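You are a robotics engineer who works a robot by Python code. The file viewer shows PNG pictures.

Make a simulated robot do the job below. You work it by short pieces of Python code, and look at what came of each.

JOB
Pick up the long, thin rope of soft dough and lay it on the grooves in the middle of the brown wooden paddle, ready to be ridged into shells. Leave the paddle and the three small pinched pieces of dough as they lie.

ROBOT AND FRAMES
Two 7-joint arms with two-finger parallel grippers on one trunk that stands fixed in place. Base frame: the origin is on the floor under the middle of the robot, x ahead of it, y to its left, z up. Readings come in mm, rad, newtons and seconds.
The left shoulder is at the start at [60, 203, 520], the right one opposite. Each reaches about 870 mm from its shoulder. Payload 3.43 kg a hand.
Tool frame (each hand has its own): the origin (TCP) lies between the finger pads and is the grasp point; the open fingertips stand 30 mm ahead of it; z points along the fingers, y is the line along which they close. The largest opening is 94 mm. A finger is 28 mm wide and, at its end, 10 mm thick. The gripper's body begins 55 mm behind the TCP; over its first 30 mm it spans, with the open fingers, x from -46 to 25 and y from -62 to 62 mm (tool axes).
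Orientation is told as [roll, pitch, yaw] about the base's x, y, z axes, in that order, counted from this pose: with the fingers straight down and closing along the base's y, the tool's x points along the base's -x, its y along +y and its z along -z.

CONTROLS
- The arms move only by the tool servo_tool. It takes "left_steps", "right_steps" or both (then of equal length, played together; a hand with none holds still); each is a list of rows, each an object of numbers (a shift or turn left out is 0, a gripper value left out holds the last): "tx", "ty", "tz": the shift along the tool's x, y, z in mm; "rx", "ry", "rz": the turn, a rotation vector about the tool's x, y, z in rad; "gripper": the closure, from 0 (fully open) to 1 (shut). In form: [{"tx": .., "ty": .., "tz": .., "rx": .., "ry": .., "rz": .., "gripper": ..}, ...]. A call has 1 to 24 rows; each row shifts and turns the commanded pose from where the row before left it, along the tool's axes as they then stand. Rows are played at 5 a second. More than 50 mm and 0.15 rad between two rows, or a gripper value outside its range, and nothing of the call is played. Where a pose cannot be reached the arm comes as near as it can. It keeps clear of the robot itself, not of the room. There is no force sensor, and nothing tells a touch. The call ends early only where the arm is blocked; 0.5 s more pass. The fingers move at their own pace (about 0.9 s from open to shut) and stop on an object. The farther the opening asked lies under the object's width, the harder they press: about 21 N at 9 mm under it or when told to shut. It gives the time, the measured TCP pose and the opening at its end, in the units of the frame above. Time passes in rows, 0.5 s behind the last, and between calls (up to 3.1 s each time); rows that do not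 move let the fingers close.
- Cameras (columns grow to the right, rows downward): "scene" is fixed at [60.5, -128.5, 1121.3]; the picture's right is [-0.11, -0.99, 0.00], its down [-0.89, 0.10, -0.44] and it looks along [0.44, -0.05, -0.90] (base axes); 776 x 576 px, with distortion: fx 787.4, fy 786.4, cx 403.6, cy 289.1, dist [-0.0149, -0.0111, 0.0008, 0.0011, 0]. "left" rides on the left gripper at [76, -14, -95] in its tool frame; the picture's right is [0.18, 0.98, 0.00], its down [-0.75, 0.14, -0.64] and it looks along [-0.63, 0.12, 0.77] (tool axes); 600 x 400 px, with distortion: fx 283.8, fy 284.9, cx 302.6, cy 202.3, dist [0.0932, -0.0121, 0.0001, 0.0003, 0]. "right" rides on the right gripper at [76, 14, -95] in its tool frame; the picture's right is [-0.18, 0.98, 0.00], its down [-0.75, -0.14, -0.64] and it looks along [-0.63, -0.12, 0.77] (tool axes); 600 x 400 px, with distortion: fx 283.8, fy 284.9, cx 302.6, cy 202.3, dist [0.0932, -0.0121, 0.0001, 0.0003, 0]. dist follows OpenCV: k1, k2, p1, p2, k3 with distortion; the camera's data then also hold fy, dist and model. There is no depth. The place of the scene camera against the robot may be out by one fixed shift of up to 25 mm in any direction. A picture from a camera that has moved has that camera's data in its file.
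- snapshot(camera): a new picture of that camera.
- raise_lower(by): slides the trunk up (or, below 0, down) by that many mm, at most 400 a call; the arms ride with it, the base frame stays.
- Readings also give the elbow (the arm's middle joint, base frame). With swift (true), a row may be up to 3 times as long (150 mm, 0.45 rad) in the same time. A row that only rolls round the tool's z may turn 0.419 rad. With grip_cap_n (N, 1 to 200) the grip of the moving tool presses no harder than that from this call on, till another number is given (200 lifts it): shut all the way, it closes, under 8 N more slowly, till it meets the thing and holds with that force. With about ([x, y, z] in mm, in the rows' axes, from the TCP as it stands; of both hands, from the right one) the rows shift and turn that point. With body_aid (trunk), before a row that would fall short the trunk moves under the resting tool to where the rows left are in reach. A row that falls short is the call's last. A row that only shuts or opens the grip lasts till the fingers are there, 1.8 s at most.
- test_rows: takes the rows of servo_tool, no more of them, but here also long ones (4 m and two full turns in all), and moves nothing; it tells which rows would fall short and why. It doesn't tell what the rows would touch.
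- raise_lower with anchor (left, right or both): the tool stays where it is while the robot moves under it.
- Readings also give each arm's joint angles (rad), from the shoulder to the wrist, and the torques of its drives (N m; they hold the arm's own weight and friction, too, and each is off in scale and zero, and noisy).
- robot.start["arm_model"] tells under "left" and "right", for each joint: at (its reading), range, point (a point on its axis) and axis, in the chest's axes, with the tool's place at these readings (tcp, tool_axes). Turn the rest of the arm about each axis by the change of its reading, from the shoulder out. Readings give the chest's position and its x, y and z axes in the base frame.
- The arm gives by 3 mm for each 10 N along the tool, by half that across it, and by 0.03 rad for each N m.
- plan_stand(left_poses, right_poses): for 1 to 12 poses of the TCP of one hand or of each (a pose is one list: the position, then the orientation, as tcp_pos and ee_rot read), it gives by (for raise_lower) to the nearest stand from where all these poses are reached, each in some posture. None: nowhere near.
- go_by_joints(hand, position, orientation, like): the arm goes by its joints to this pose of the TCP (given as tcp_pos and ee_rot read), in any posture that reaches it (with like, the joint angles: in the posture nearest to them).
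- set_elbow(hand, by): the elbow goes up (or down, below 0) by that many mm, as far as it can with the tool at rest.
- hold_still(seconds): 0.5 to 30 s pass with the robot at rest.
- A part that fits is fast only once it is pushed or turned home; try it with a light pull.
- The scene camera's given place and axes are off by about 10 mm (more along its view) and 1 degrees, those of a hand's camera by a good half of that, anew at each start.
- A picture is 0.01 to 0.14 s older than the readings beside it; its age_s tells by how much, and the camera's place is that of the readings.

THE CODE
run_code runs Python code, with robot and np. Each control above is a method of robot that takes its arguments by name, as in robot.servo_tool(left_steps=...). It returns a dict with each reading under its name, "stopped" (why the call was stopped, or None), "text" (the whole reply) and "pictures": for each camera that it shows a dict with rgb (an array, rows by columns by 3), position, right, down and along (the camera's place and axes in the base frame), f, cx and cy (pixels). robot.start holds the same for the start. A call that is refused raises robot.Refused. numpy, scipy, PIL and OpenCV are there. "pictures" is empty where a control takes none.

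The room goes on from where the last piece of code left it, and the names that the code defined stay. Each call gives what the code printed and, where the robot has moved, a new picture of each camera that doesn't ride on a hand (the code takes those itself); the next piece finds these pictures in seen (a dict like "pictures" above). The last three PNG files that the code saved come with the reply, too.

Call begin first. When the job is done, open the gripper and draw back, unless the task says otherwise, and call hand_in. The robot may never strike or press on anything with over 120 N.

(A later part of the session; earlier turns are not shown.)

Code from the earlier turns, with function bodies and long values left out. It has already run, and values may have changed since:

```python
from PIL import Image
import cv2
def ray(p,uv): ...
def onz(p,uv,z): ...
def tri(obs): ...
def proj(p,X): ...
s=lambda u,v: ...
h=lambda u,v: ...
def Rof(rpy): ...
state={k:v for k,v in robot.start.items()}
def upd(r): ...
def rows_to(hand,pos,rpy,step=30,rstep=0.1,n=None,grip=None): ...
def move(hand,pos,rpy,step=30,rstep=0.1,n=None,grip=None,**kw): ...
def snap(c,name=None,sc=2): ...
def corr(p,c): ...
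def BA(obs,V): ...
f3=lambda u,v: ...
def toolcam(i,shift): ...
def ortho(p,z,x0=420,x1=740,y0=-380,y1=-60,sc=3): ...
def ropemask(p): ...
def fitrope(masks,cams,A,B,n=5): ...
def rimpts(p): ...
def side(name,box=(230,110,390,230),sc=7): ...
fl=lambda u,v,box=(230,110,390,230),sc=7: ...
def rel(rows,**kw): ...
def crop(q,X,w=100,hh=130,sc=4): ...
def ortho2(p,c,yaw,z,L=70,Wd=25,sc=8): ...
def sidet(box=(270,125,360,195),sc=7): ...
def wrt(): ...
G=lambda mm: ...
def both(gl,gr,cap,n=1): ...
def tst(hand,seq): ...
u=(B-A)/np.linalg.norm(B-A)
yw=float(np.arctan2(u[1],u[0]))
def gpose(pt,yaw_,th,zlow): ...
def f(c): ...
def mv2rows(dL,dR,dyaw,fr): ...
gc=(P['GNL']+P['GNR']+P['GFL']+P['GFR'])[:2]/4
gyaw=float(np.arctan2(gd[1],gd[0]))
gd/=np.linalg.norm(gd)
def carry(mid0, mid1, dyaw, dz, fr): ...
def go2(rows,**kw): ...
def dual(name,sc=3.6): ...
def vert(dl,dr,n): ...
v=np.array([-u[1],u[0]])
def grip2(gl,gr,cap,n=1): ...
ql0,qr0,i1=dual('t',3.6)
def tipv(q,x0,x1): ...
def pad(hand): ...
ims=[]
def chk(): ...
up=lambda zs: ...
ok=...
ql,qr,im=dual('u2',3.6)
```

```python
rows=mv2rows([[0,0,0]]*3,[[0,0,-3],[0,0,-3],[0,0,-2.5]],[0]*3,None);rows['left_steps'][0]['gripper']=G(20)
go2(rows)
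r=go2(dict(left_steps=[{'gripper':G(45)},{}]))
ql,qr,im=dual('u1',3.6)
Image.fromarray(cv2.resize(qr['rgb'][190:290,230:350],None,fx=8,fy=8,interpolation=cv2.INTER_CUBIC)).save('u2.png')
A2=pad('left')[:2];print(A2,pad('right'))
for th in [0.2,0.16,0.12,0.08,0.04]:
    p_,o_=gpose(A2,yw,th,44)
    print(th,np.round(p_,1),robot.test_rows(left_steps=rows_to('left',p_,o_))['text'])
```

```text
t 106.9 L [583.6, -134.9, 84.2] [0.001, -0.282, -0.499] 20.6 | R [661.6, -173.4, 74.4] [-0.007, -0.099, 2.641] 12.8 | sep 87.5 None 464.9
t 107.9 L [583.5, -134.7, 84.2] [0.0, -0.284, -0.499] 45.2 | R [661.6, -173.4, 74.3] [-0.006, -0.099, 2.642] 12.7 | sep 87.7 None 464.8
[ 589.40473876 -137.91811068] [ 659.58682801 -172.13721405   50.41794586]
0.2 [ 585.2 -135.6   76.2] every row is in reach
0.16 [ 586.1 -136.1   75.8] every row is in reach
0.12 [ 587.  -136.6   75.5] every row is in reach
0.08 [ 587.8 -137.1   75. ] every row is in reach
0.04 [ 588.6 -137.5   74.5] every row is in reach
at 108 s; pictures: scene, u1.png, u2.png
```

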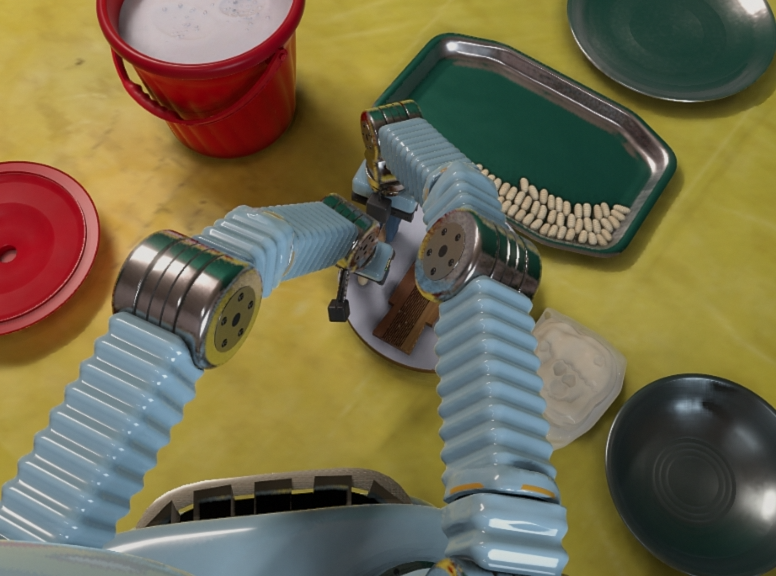

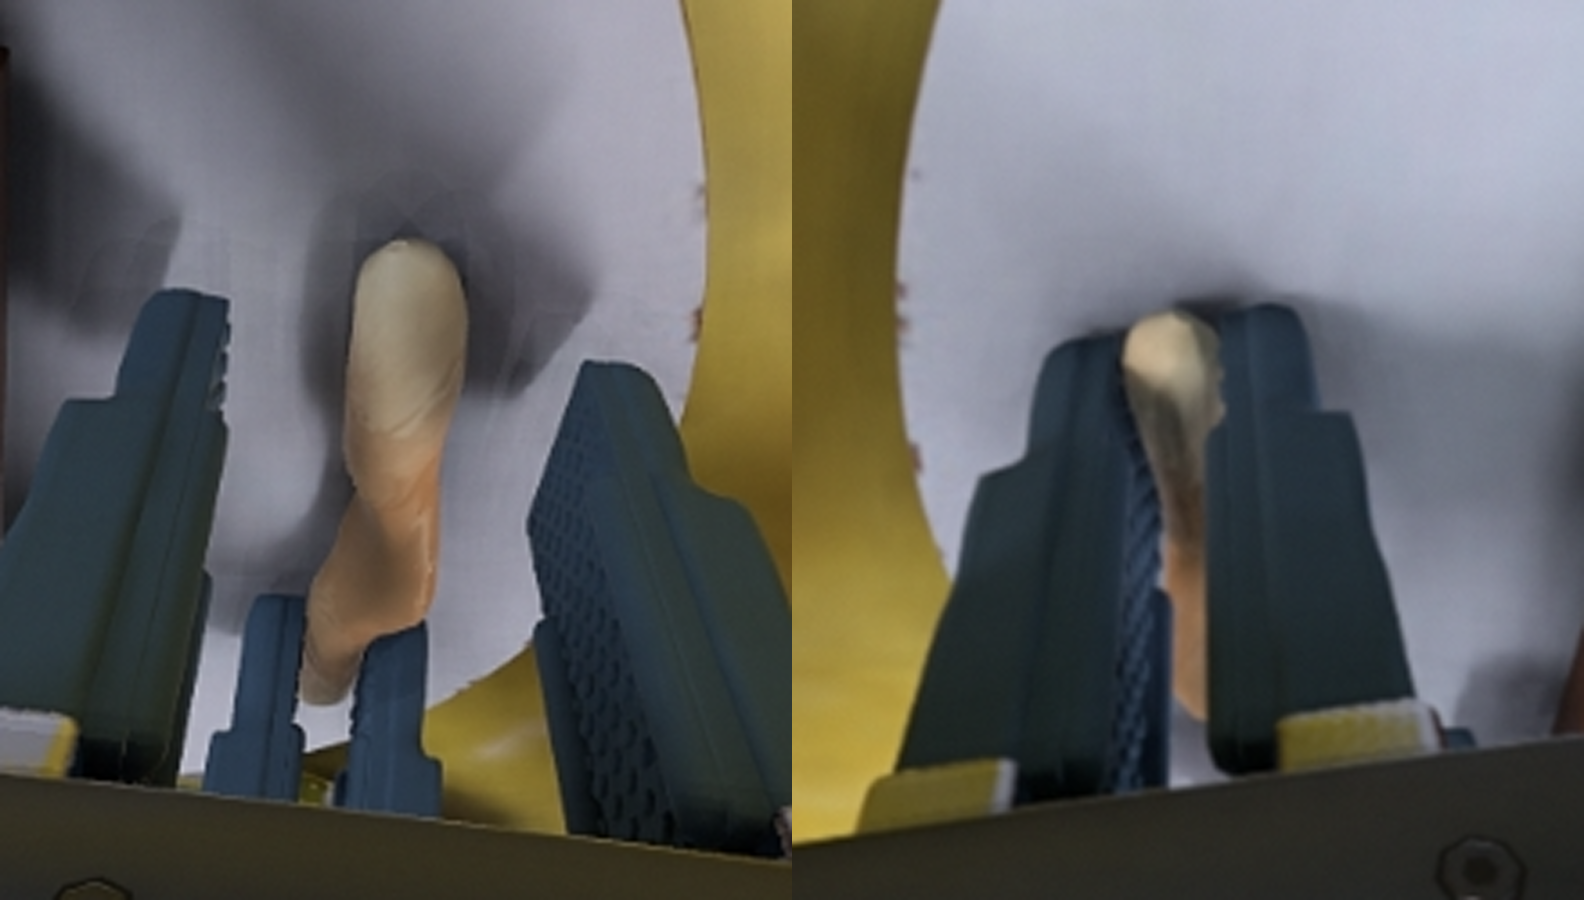

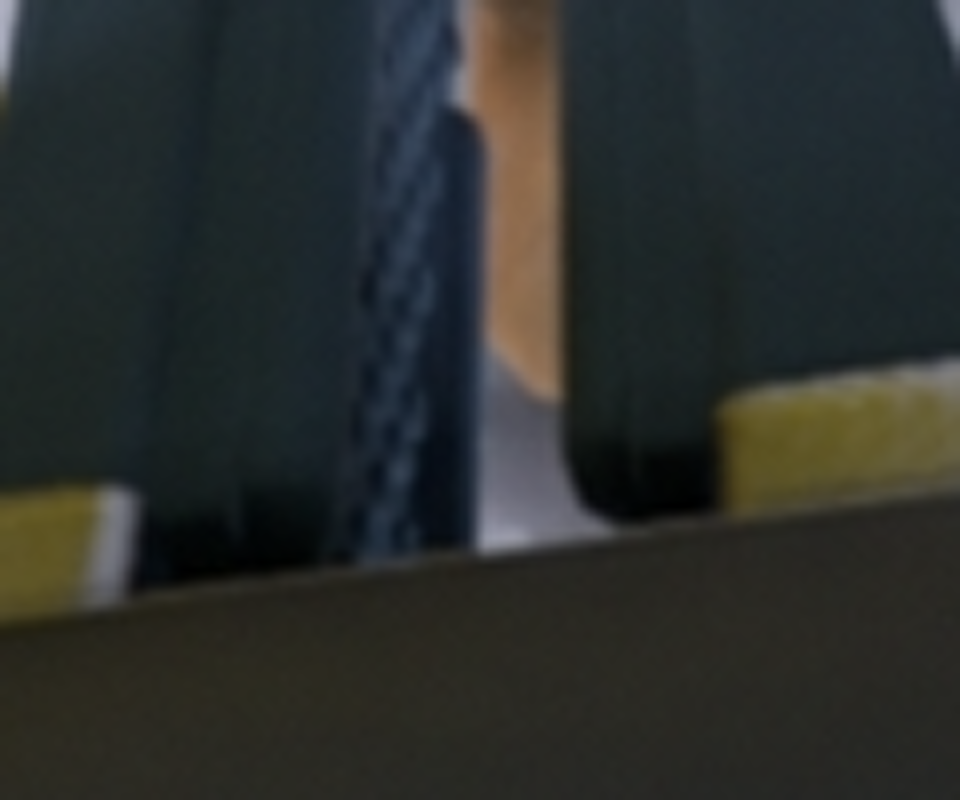

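```python
thL=0.135
A3=A2-3.5*u+0.5*v
p_,o_=gpose(A3,yw,thL,52)
r=move('left',p_,o_,rstep=0.03,grip=G(34));print(p_)
p_,o_=gpose(A3,yw,thL,46)
r=move('left',p_,o_,step=2);print(p_)
def zlow(hand):
    Rt=Rof(state[hand+'_ee_rot']);return (np.array(state[hand+'_tcp_pos'])+Rt@[14,0,30])[2]
T=[]
tq0=np.array(r['left_joint torques']);print(zlow('left'),tq0,zlow('right'))
for i in range(6):
    r=upd(robot.servo_tool(left_steps=[{'tz':0.75*np.cos(thL),'tx':0.75*np.sin(thL)},{}]))
    tq=np.array(r['left_joint torques']);print(i,round(zlow('left'),1),r['left_tcp_pos'],(tq-tq0).round(2))
    q=snap('left');T.append(cv2.resize(q['rgb'][90:190,245:375],None,fx=4,fy=4,interpolation=cv2.INTER_CUBIC))
    if tq[1]-tq0[1]>1.5 or zlow('left')<42.0:break
while len(T)<6:T.append(T[0]*0)
Image.fromarray(np.vstack([np.hstack(T[:3]),np.hstack(T[3:])])).save('u1.png')
```

```text
left [584.7, -133.0, 83.3] [0.0, -0.135, -0.5] 32.5 None
[np.float64(583.8083524906065), np.float64(-134.31139921361827), np.float64(83.61130429023932)]
left [585.1, -133.4, 77.2] [-0.001, -0.132, -0.494] 34.0 None
[np.float64(583.8083524906065), np.float64(-134.31139921361827), np.float64(77.61130429023932)]
45.61835751369457 [ -6.4  -20.09   0.85  -6.16  -0.24  -0.37   0.08] 42.963695240769276
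0 47.0 [584.5, -132.7, 78.6] [ 0.02 -0.16  0.24 -0.07  0.01  0.   -0.05]
1 45.0 [584.9, -134.3, 76.6] [ 0.28 -0.83 -0.1   0.43  0.    0.   -0.08]
2 43.8 [585.1, -133.9, 75.4] [-0.06 -0.01  0.13 -0.1   0.04 -0.02  0.01]
3 44.0 [583.8, -133.7, 75.6] [-0.4  -0.47  0.25 -0.27  0.1   0.08 -0.02]
4 43.5 [583.7, -133.6, 75.1] [-0.56 -0.51  0.    0.28  0.07  0.05 -0.03]
5 42.3 [585.4, -133.4, 73.9] [-0.29 -0.35  0.41  0.02  0.04  0.01  0.03]
at 113 s; pictures: scene, u1.png
```

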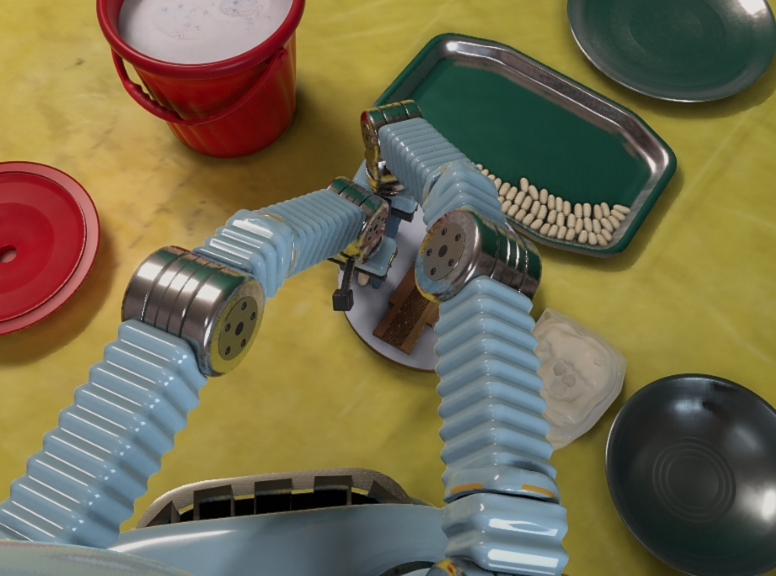

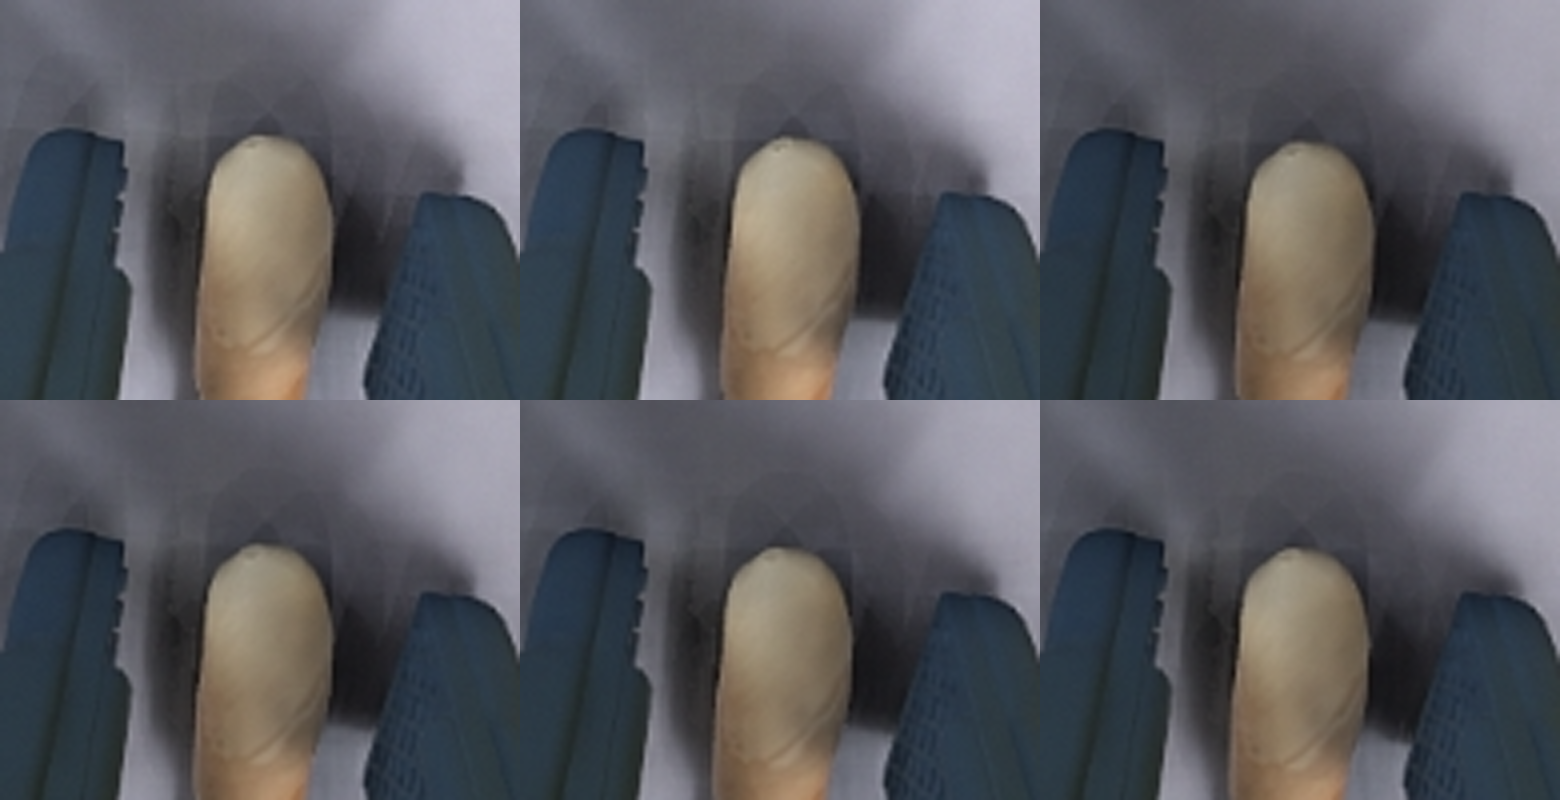

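```python
T=[]
for i in range(6):
    r=upd(robot.servo_tool(left_steps=[{'tz':0.6*np.cos(thL),'tx':0.6*np.sin(thL)},{}]))
    tq=np.array(r['left_joint torques']);print(i,round(zlow('left'),1),r['left_tcp_pos'],(tq-tq0).round(2))
    q=snap('left');T.append(cv2.resize(q['rgb'][90:190,245:375],None,fx=4,fy=4,interpolation=cv2.INTER_CUBIC))
    if tq[1]-tq0[1]>0.8 :break
while len(T)<6:T.append(T[0]*0)
Image.fromarray(np.vstack([np.hstack(T[:3]),np.hstack(T[3:])])).save('u1.png')
```

```text
0 42.1 [584.4, -135.0, 73.7] [-0.24 -0.36 -0.08  0.04  0.03  0.11 -0.06]
1 42.0 [584.4, -135.0, 73.6] [-0.18 -0.67  0.05  0.13  0.01  0.11  0.03]
2 42.0 [584.2, -135.0, 73.6] [ 0.15  1.56 -0.28  1.22  0.18  0.4   0.04]
at 115 s; pictures: scene, u1.png
```

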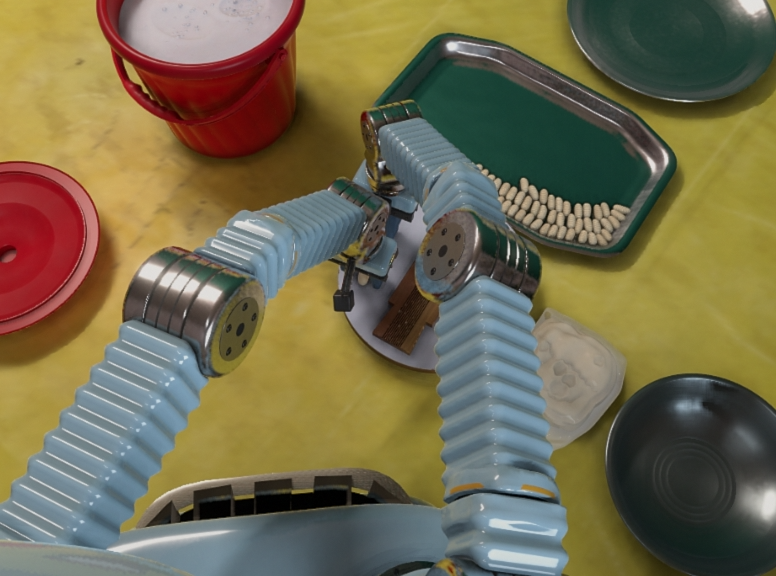

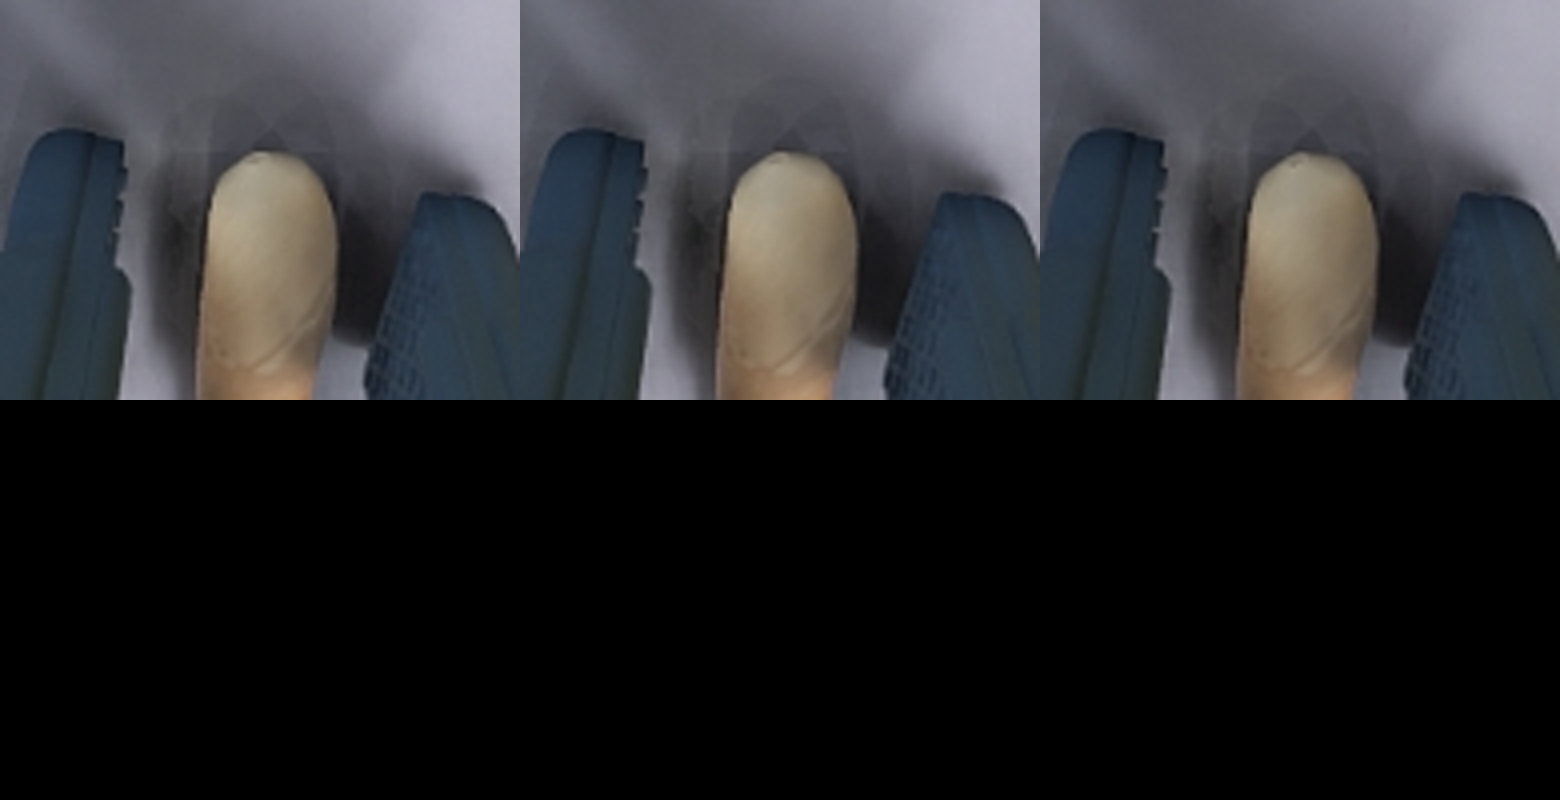

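```python
r=go2(dict(left_steps=[{'tz':-1.6*np.cos(thL),'tx':-1.6*np.sin(thL)},{}]));print(np.array(r['left_joint torques'])-tq0)
r=go2(dict(left_steps=[{'gripper':G(19)},{}]),grip_cap_n=2)
r=go2(dict(left_steps=[{'gripper':G(12.5)},{}]),grip_cap_n=2);print(np.array(r['left_joint torques'])-tq0)
ql0,qr0,i1=dual('u1',3.6);t0=(tipv(ql0,290,335),tipv(qr0,275,315));print(t0)
```

```text
t 115.6 L [583.9, -134.7, 74.0] [-0.002, -0.134, -0.494] 34.1 | R [661.6, -173.3, 74.2] [-0.006, -0.099, 2.642] 12.7 | sep 86.8 None 464.8
[ 0.11 -0.95 -0.04  0.3   0.13 -0.01 -0.04]
t 117.2 L [582.6, -132.9, 74.7] [0.003, -0.136, -0.496] 19.8 | R [661.7, -173.4, 74.2] [-0.006, -0.099, 2.642] 12.7 | sep 88.9 None 464.8
t 119.1 L [582.7, -132.6, 75.2] [-0.005, -0.129, -0.495] 11.1 | R [661.7, -173.4, 74.3] [-0.006, -0.099, 2.642] 12.7 | sep 88.9 None 464.8
[ 0.14 -0.1   0.38  0.3   0.02  0.06 -0.06]
(np.int64(127), np.int64(127))
at 119 s; pictures: scene, u1.png
```

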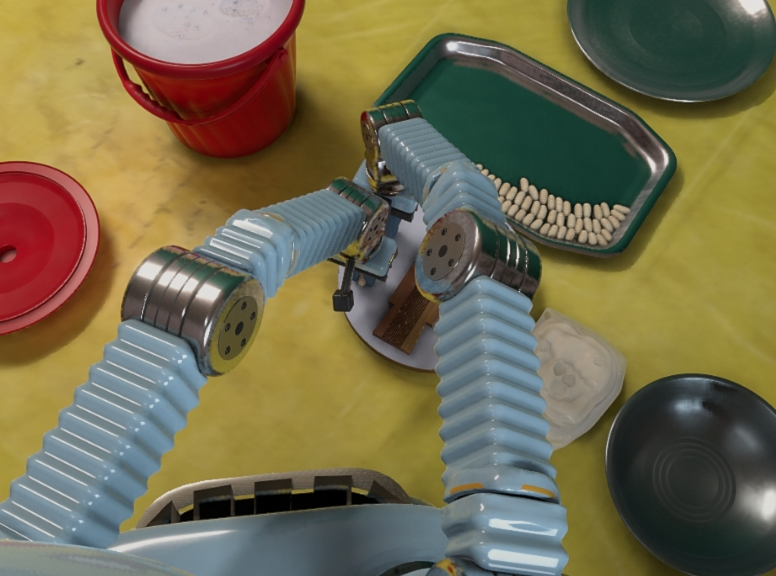

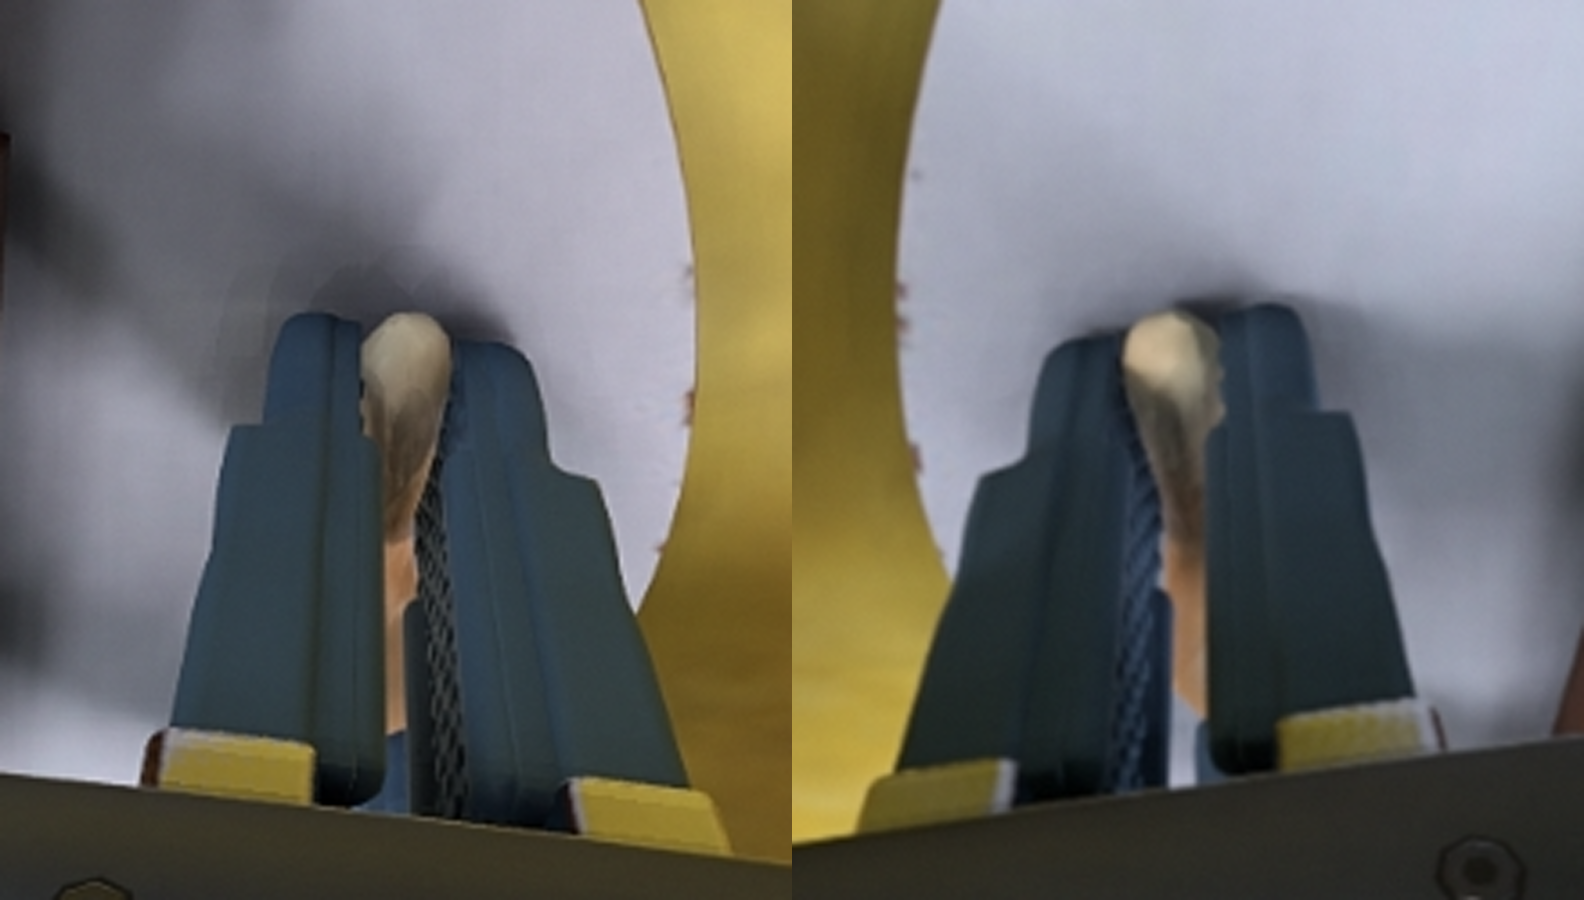

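```python
z0={hd:state[hd+'_tcp_pos'][2] for hd in['left','right']}
ims=[];ok=True
def chk():
    ql,qr,im=dual(None,1.8);ims.append(im)
    t=(tipv(ql,290,335),tipv(qr,275,315));print('tip rows',t)
    return None not in t and t[0]>=t0[0]-4 and t[1]>=t0[1]-4
go2(up([1.5,2.5,4]));ok=chk()
if ok:
    go2(up([4,5,6]));ok=chk()
if ok:
    pl,pr=pad('left'),pad('right');m0=(pl+pr)[:2]/2;hd_=np.arctan2(*(pr-pl)[[1,0]]);print(m0,hd_)
    gn=np.array([-gd[1],gd[0]])
    go2(carry(m0,gc+4*gd-1.0*gn,gyaw-hd_,[1,2,2,2,1,-2,-6,-8.5],[.07,.23,.48,.73,.92,1,1,1]));chk()
print(ok)
while len(ims)<4:ims.append(ims[0]*0)
Image.fromarray(np.vstack([np.hstack(ims[:2]),np.hstack(ims[2:])])).save('v1.png')
```

```text
t 120.4 L [583.9, -133.6, 82.0] [-0.003, -0.129, -0.495] 12.5 | R [662.9, -173.6, 82.8] [-0.006, -0.097, 2.642] 12.4 | sep 88.6 None 464.8
tip rows (np.int64(118), np.int64(127))
False
at 120 s; pictures: scene, v1.png
```

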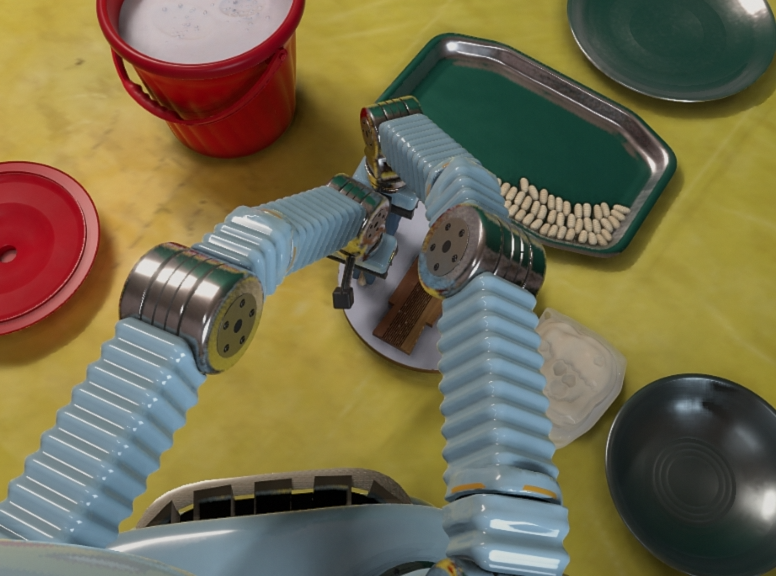

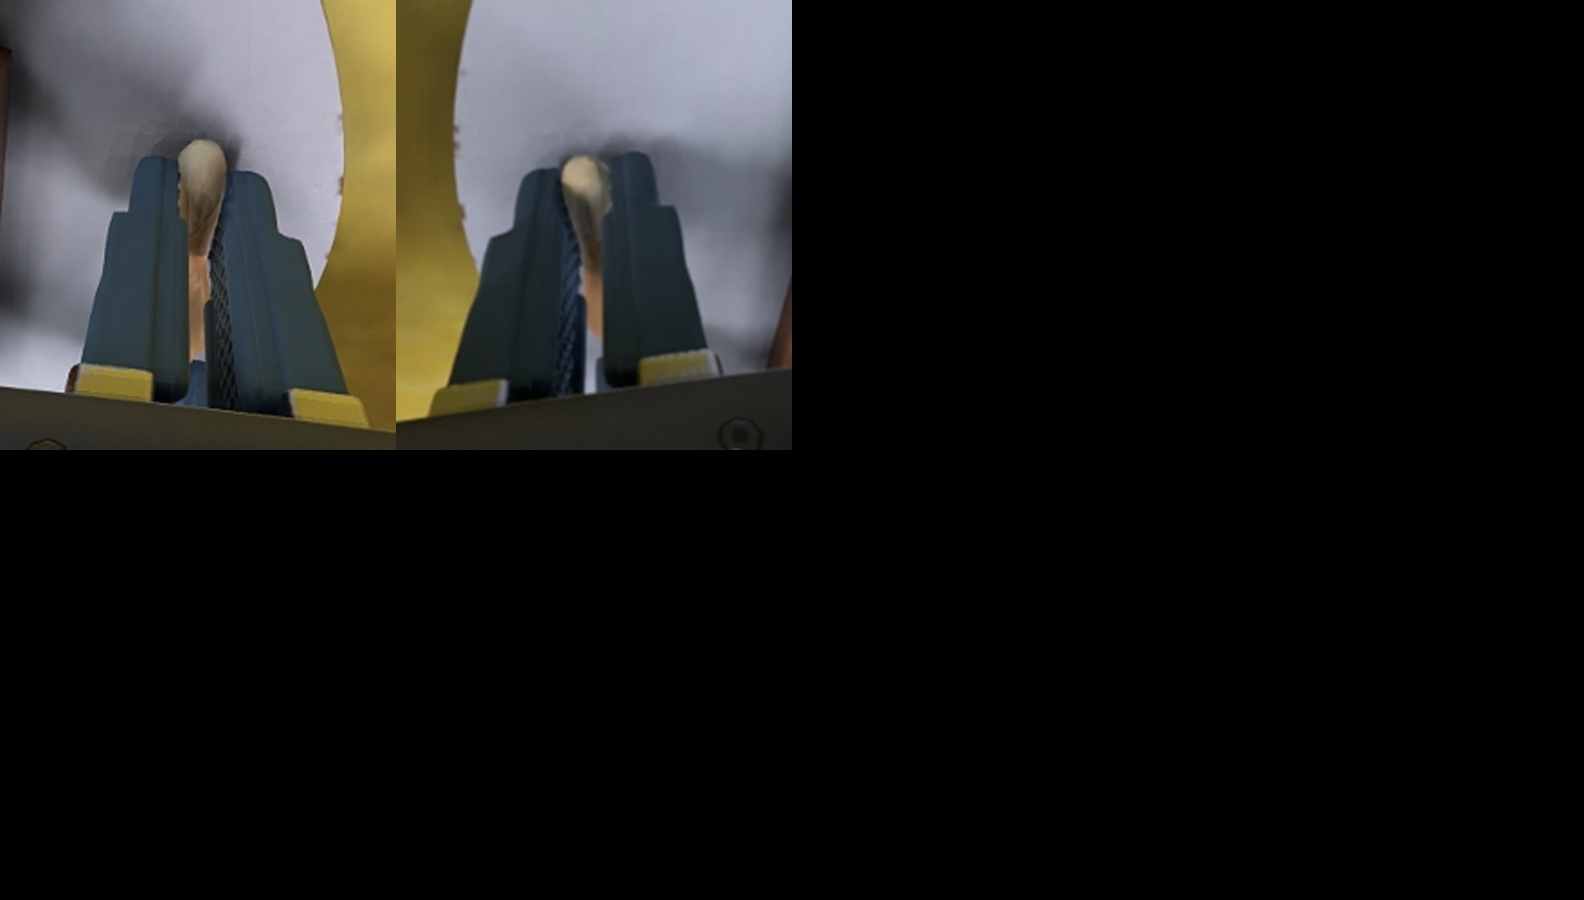

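```python
ql,qr,i0=dual(None,2.6);print(tipv(ql,290,335))
r=go2(mv2rows([[0,0,-3],[0,0,-3],[0,0,-2.3],[0,0,0]],[[0,0,-3],[0,0,-3],[0,0,-2],[0,0,0]],[0]*4,None));print(np.array(r['left_joint torques'])-tq0)
ql,qr,i1=dual(None,2.6);print(tipv(ql,290,335))
Image.fromarray(np.vstack([i0,i1])).save('v2.png')
```

```text
118
t 121.4 L [585.6, -133.7, 75.1] [-0.003, -0.131, -0.495] 12.7 | R [662.2, -174.2, 74.6] [-0.007, -0.096, 2.64] 12.7 | sep 86.6 None 464.9
[ 0.95  0.56 -0.32  1.    0.    0.06 -0.04]
121
at 121 s; pictures: scene, v2.png
```

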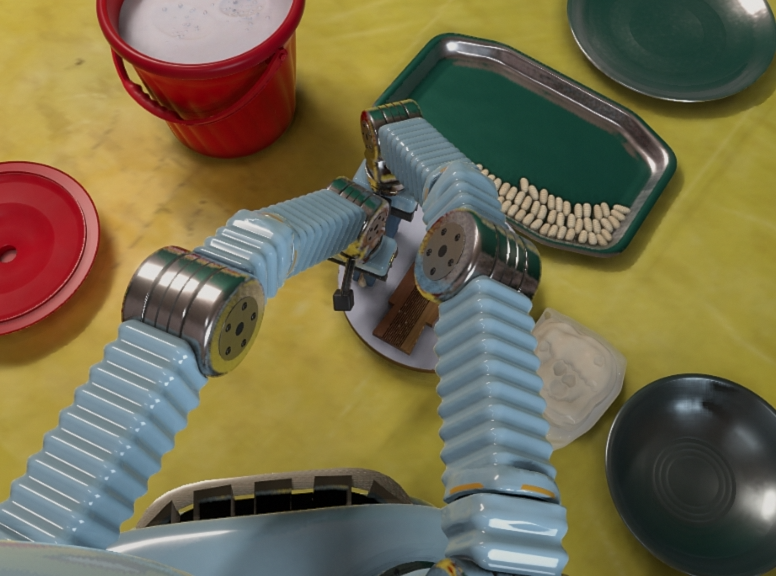

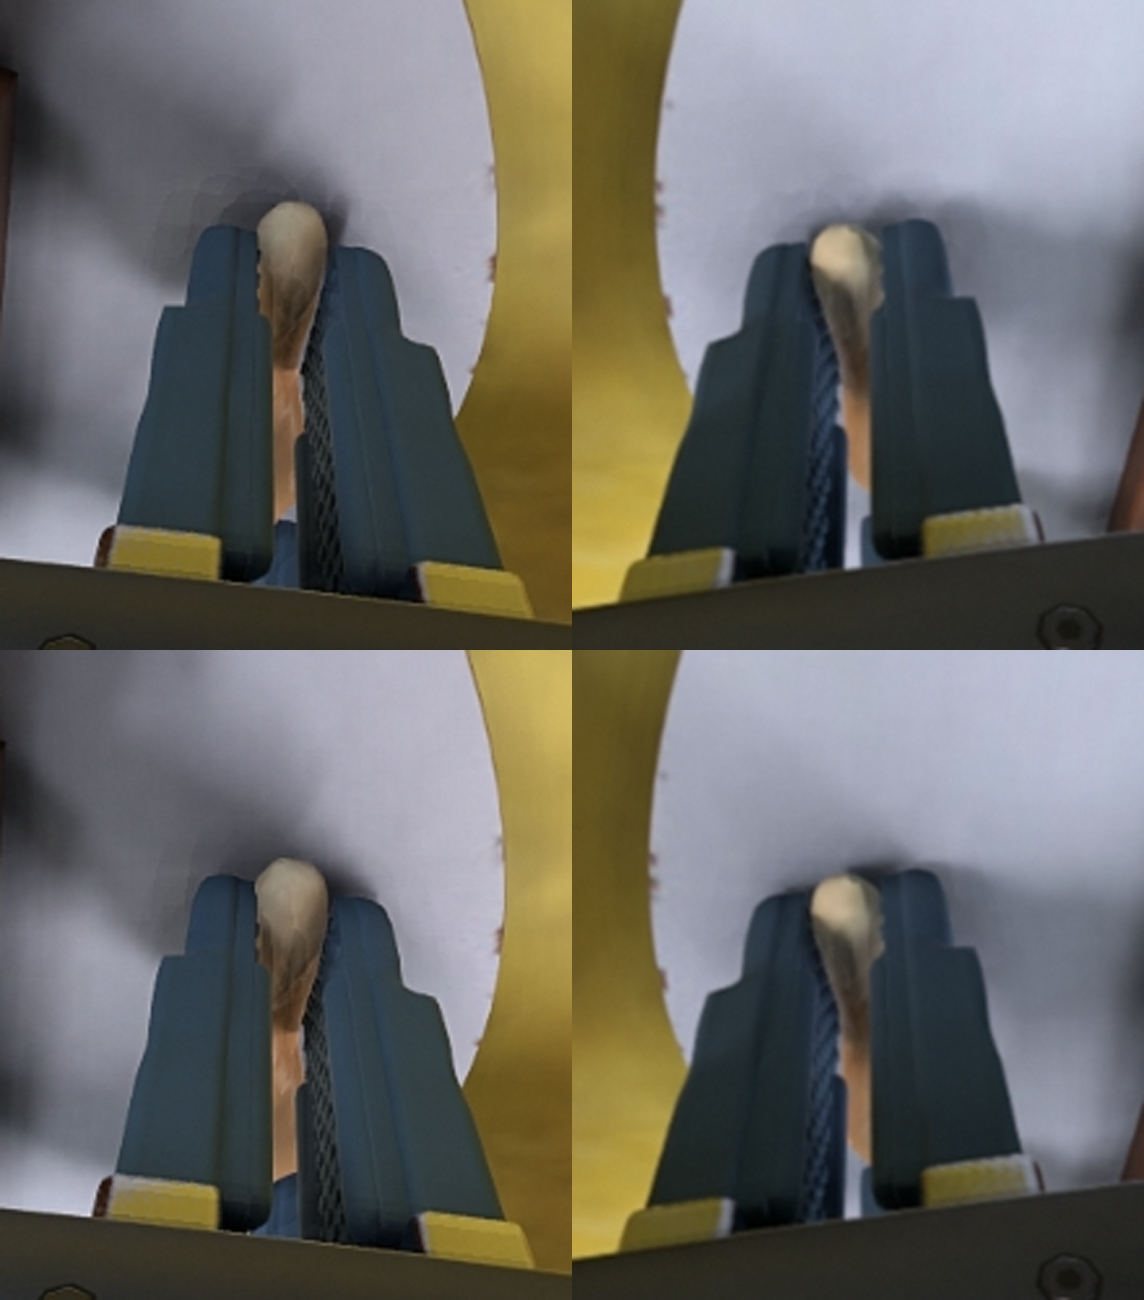

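```python
r=go2(dict(left_steps=[{'tz':-0.3,'gripper':G(9)},{},{},{}]),grip_cap_n=1.5);print(np.array(r['left_joint torques'])-tq0)
ims=[]
ql0,qr0,im=dual(None,1.8);ims.append(im);t0=(tipv(ql0,290,335),tipv(qr0,275,315));print(t0)
z0={hd:state[hd+'_tcp_pos'][2] for hd in['left','right']}
go2(up([1.5,2.5,4]));ok=chk()
if ok:
    go2(up([4,5,6]));ok=chk()
if ok:
    pl,pr=pad('left'),pad('right');m0=(pl+pr)[:2]/2;hd_=np.arctan2(*(pr-pl)[[1,0]]);print(m0,hd_)
    gn=np.array([-gd[1],gd[0]])
    go2(carry(m0,gc+4*gd-1.0*gn,gyaw-hd_,[1,2,2,2,1,-2,-6,-8.5],[.07,.23,.48,.73,.92,1,1,1]));chk()
print(ok)
while len(ims)<4:ims.append(ims[0]*0)
Image.fromarray(np.vstack([np.hstack(ims[:2]),np.hstack(ims[2:])])).save('v3.png')
```

```text
t 122.3 L [585.1, -133.5, 75.1] [-0.003, -0.134, -0.494] 10.7 | R [662.2, -174.2, 74.3] [-0.005, -0.096, 2.64] 12.7 | sep 87.2 None 464.9
[0.44 0.32 0.17 0.69 0.04 0.2  0.  ]
(np.int64(121), np.int64(127))
t 123.4 L [584.0, -134.8, 81.6] [-0.001, -0.132, -0.494] 10.1 | R [664.3, -173.7, 81.1] [-0.005, -0.096, 2.64] 12.6 | sep 89.2 None 464.8
tip rows (np.int64(119), np.int64(127))
t 124.5 L [585.0, -134.6, 97.4] [-0.001, -0.132, -0.494] 10.0 | R [662.7, -174.2, 98.5] [-0.005, -0.096, 2.64] 12.6 | sep 87.2 None 464.8
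tip rows (np.int64(118), np.int64(127))
[ 624.25520365 -154.55378248] -0.4678526264026484
t 126.4 L [513.3, -198.2, 88.9] [0.005, -0.132, -0.649] 10.1 | R [586.6, -249.0, 88.8] [-0.002, -0.1, 2.476] 12.6 | sep 89.2 None 464.4
tip rows (np.int64(60), np.int64(60))
True
at 126 s; pictures: scene, v3.png
```

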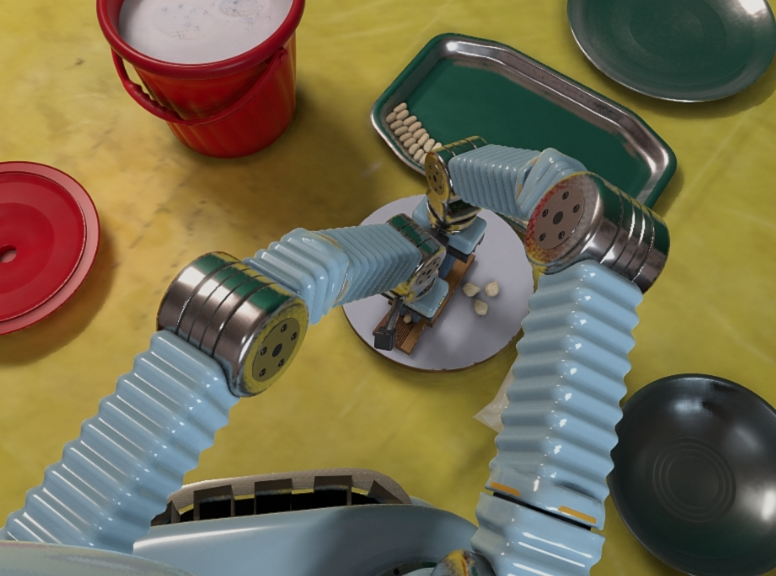

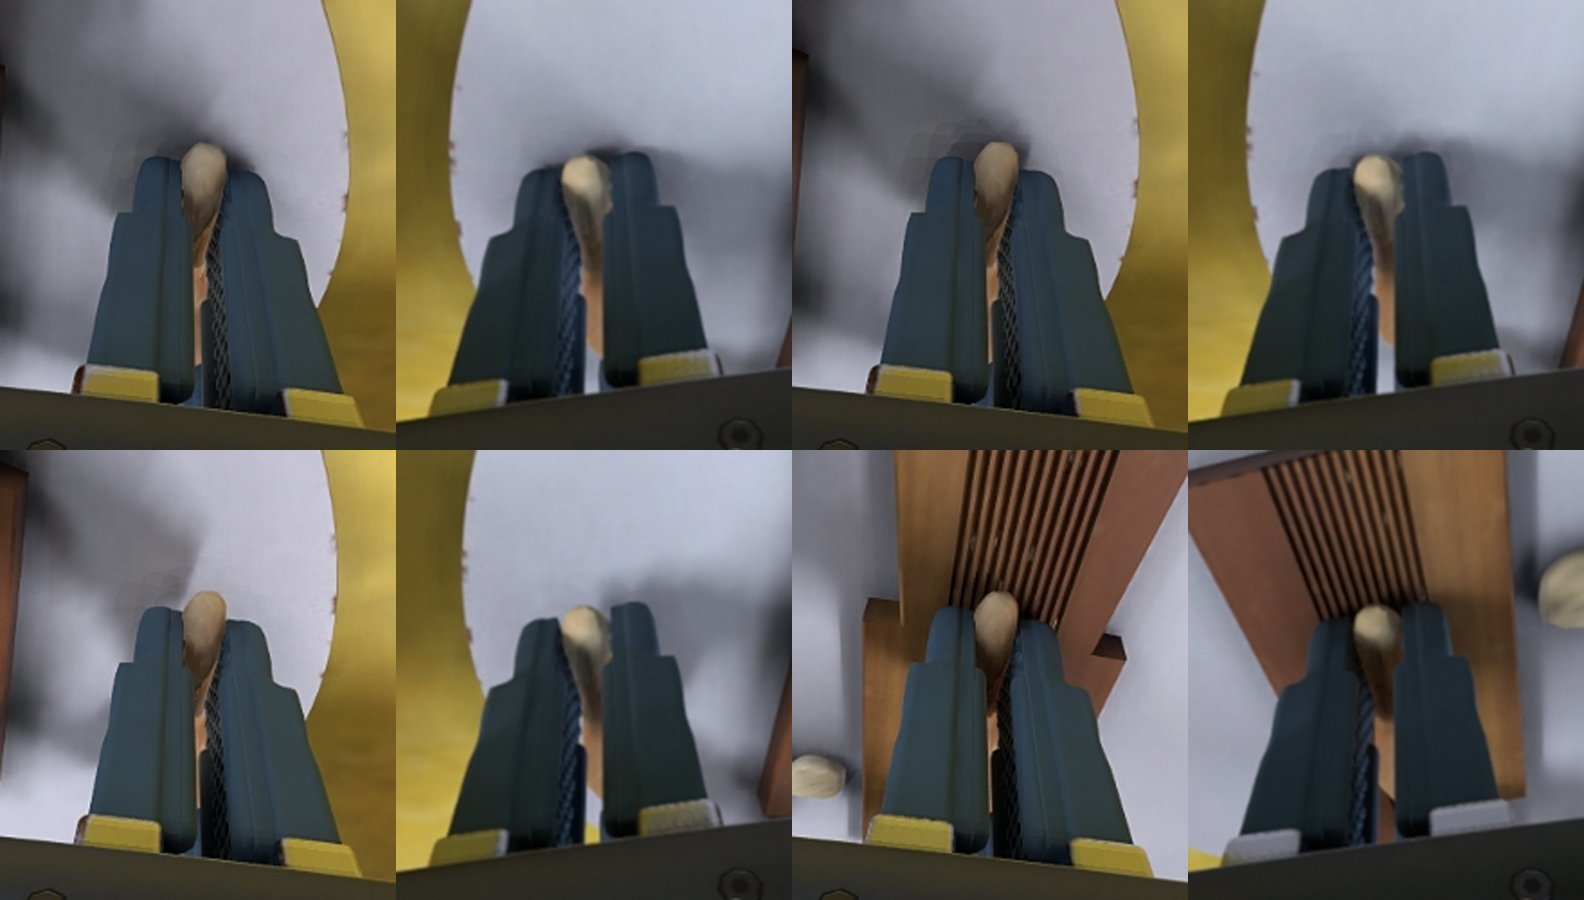

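```python
r=go2(mv2rows([np.r_[1.8*gn,0],[0,0,-0.8],[0,0,0]],[[0,0,-0.5],[0,0,-1.0],[0,0,0]],[0]*3,None))
print(np.array(r['left_joint torques']),r['right_joint torques'])
ql,qr,i0=dual(None,2.8)
r=grip2(19,19,2,n=2)
ql,qr,i1=dual(None,2.8)
Image.fromarray(np.vstack([i0,i1])).save('v4.png')
```

```text
t 127.1 L [515.6, -195.6, 88.7] [0.003, -0.132, -0.649] 10.1 | R [586.3, -248.9, 87.5] [-0.002, -0.1, 2.476] 12.6 | sep 88.5 None 464.4
[ -5.61 -20.     0.98  -5.56  -0.22  -0.23   0.09] [-7.09, -16.49, 4.48, -4.74, -0.07, 0.16, 0.19]
t 128.1 L [515.6, -195.5, 88.3] [0.001, -0.134, -0.661] 18.7 | R [586.3, -248.8, 87.2] [0.0, -0.099, 2.478] 18.6 | sep 88.5 None 464.4
at 128 s; pictures: scene, v4.png
```

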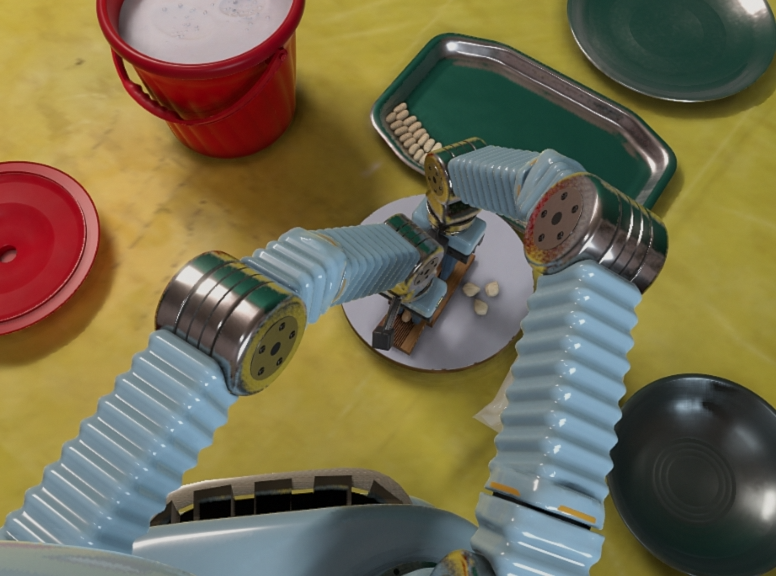

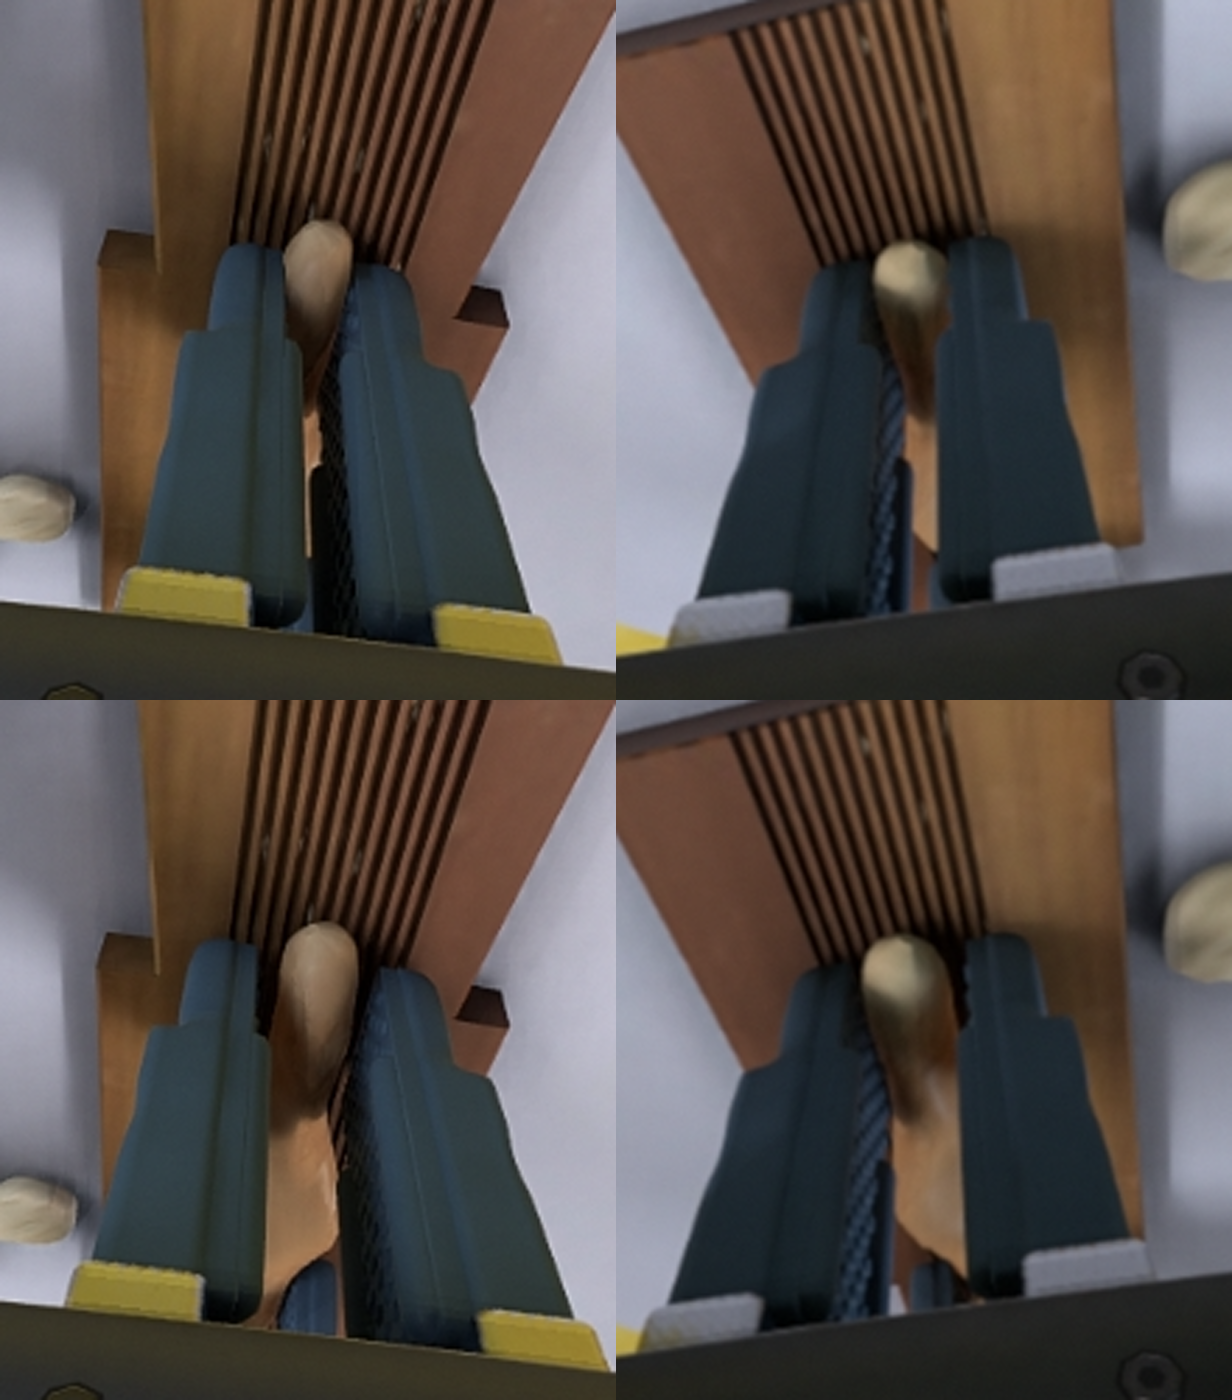

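```python
r=grip2(25,25,2,n=2);r=grip2(34,34,3,n=2)
ql,qr,i0=dual(None,2.8)
r=go2(up([2,4,6,8,10,10]))
ql,qr,i1=dual(None,2.8)
Image.fromarray(np.vstack([i0,i1])).save('v5.png')
```

```text
t 129.1 L [515.4, -195.4, 87.8] [0.001, -0.134, -0.659] 25.3 | R [586.2, -248.7, 87.8] [0.0, -0.097, 2.478] 24.9 | sep 88.6 None 464.4
t 130.1 L [515.3, -195.3, 88.3] [-0.001, -0.136, -0.659] 33.6 | R [586.4, -249.0, 88.0] [0.0, -0.097, 2.478] 33.8 | sep 89.1 None 464.4
t 131.7 L [515.4, -195.0, 127.4] [0.001, -0.136, -0.659] 33.6 | R [585.5, -248.2, 127.1] [-0.002, -0.094, 2.478] 33.8 | sep 88.0 None 464.4
at 132 s; pictures: scene, v5.png
```

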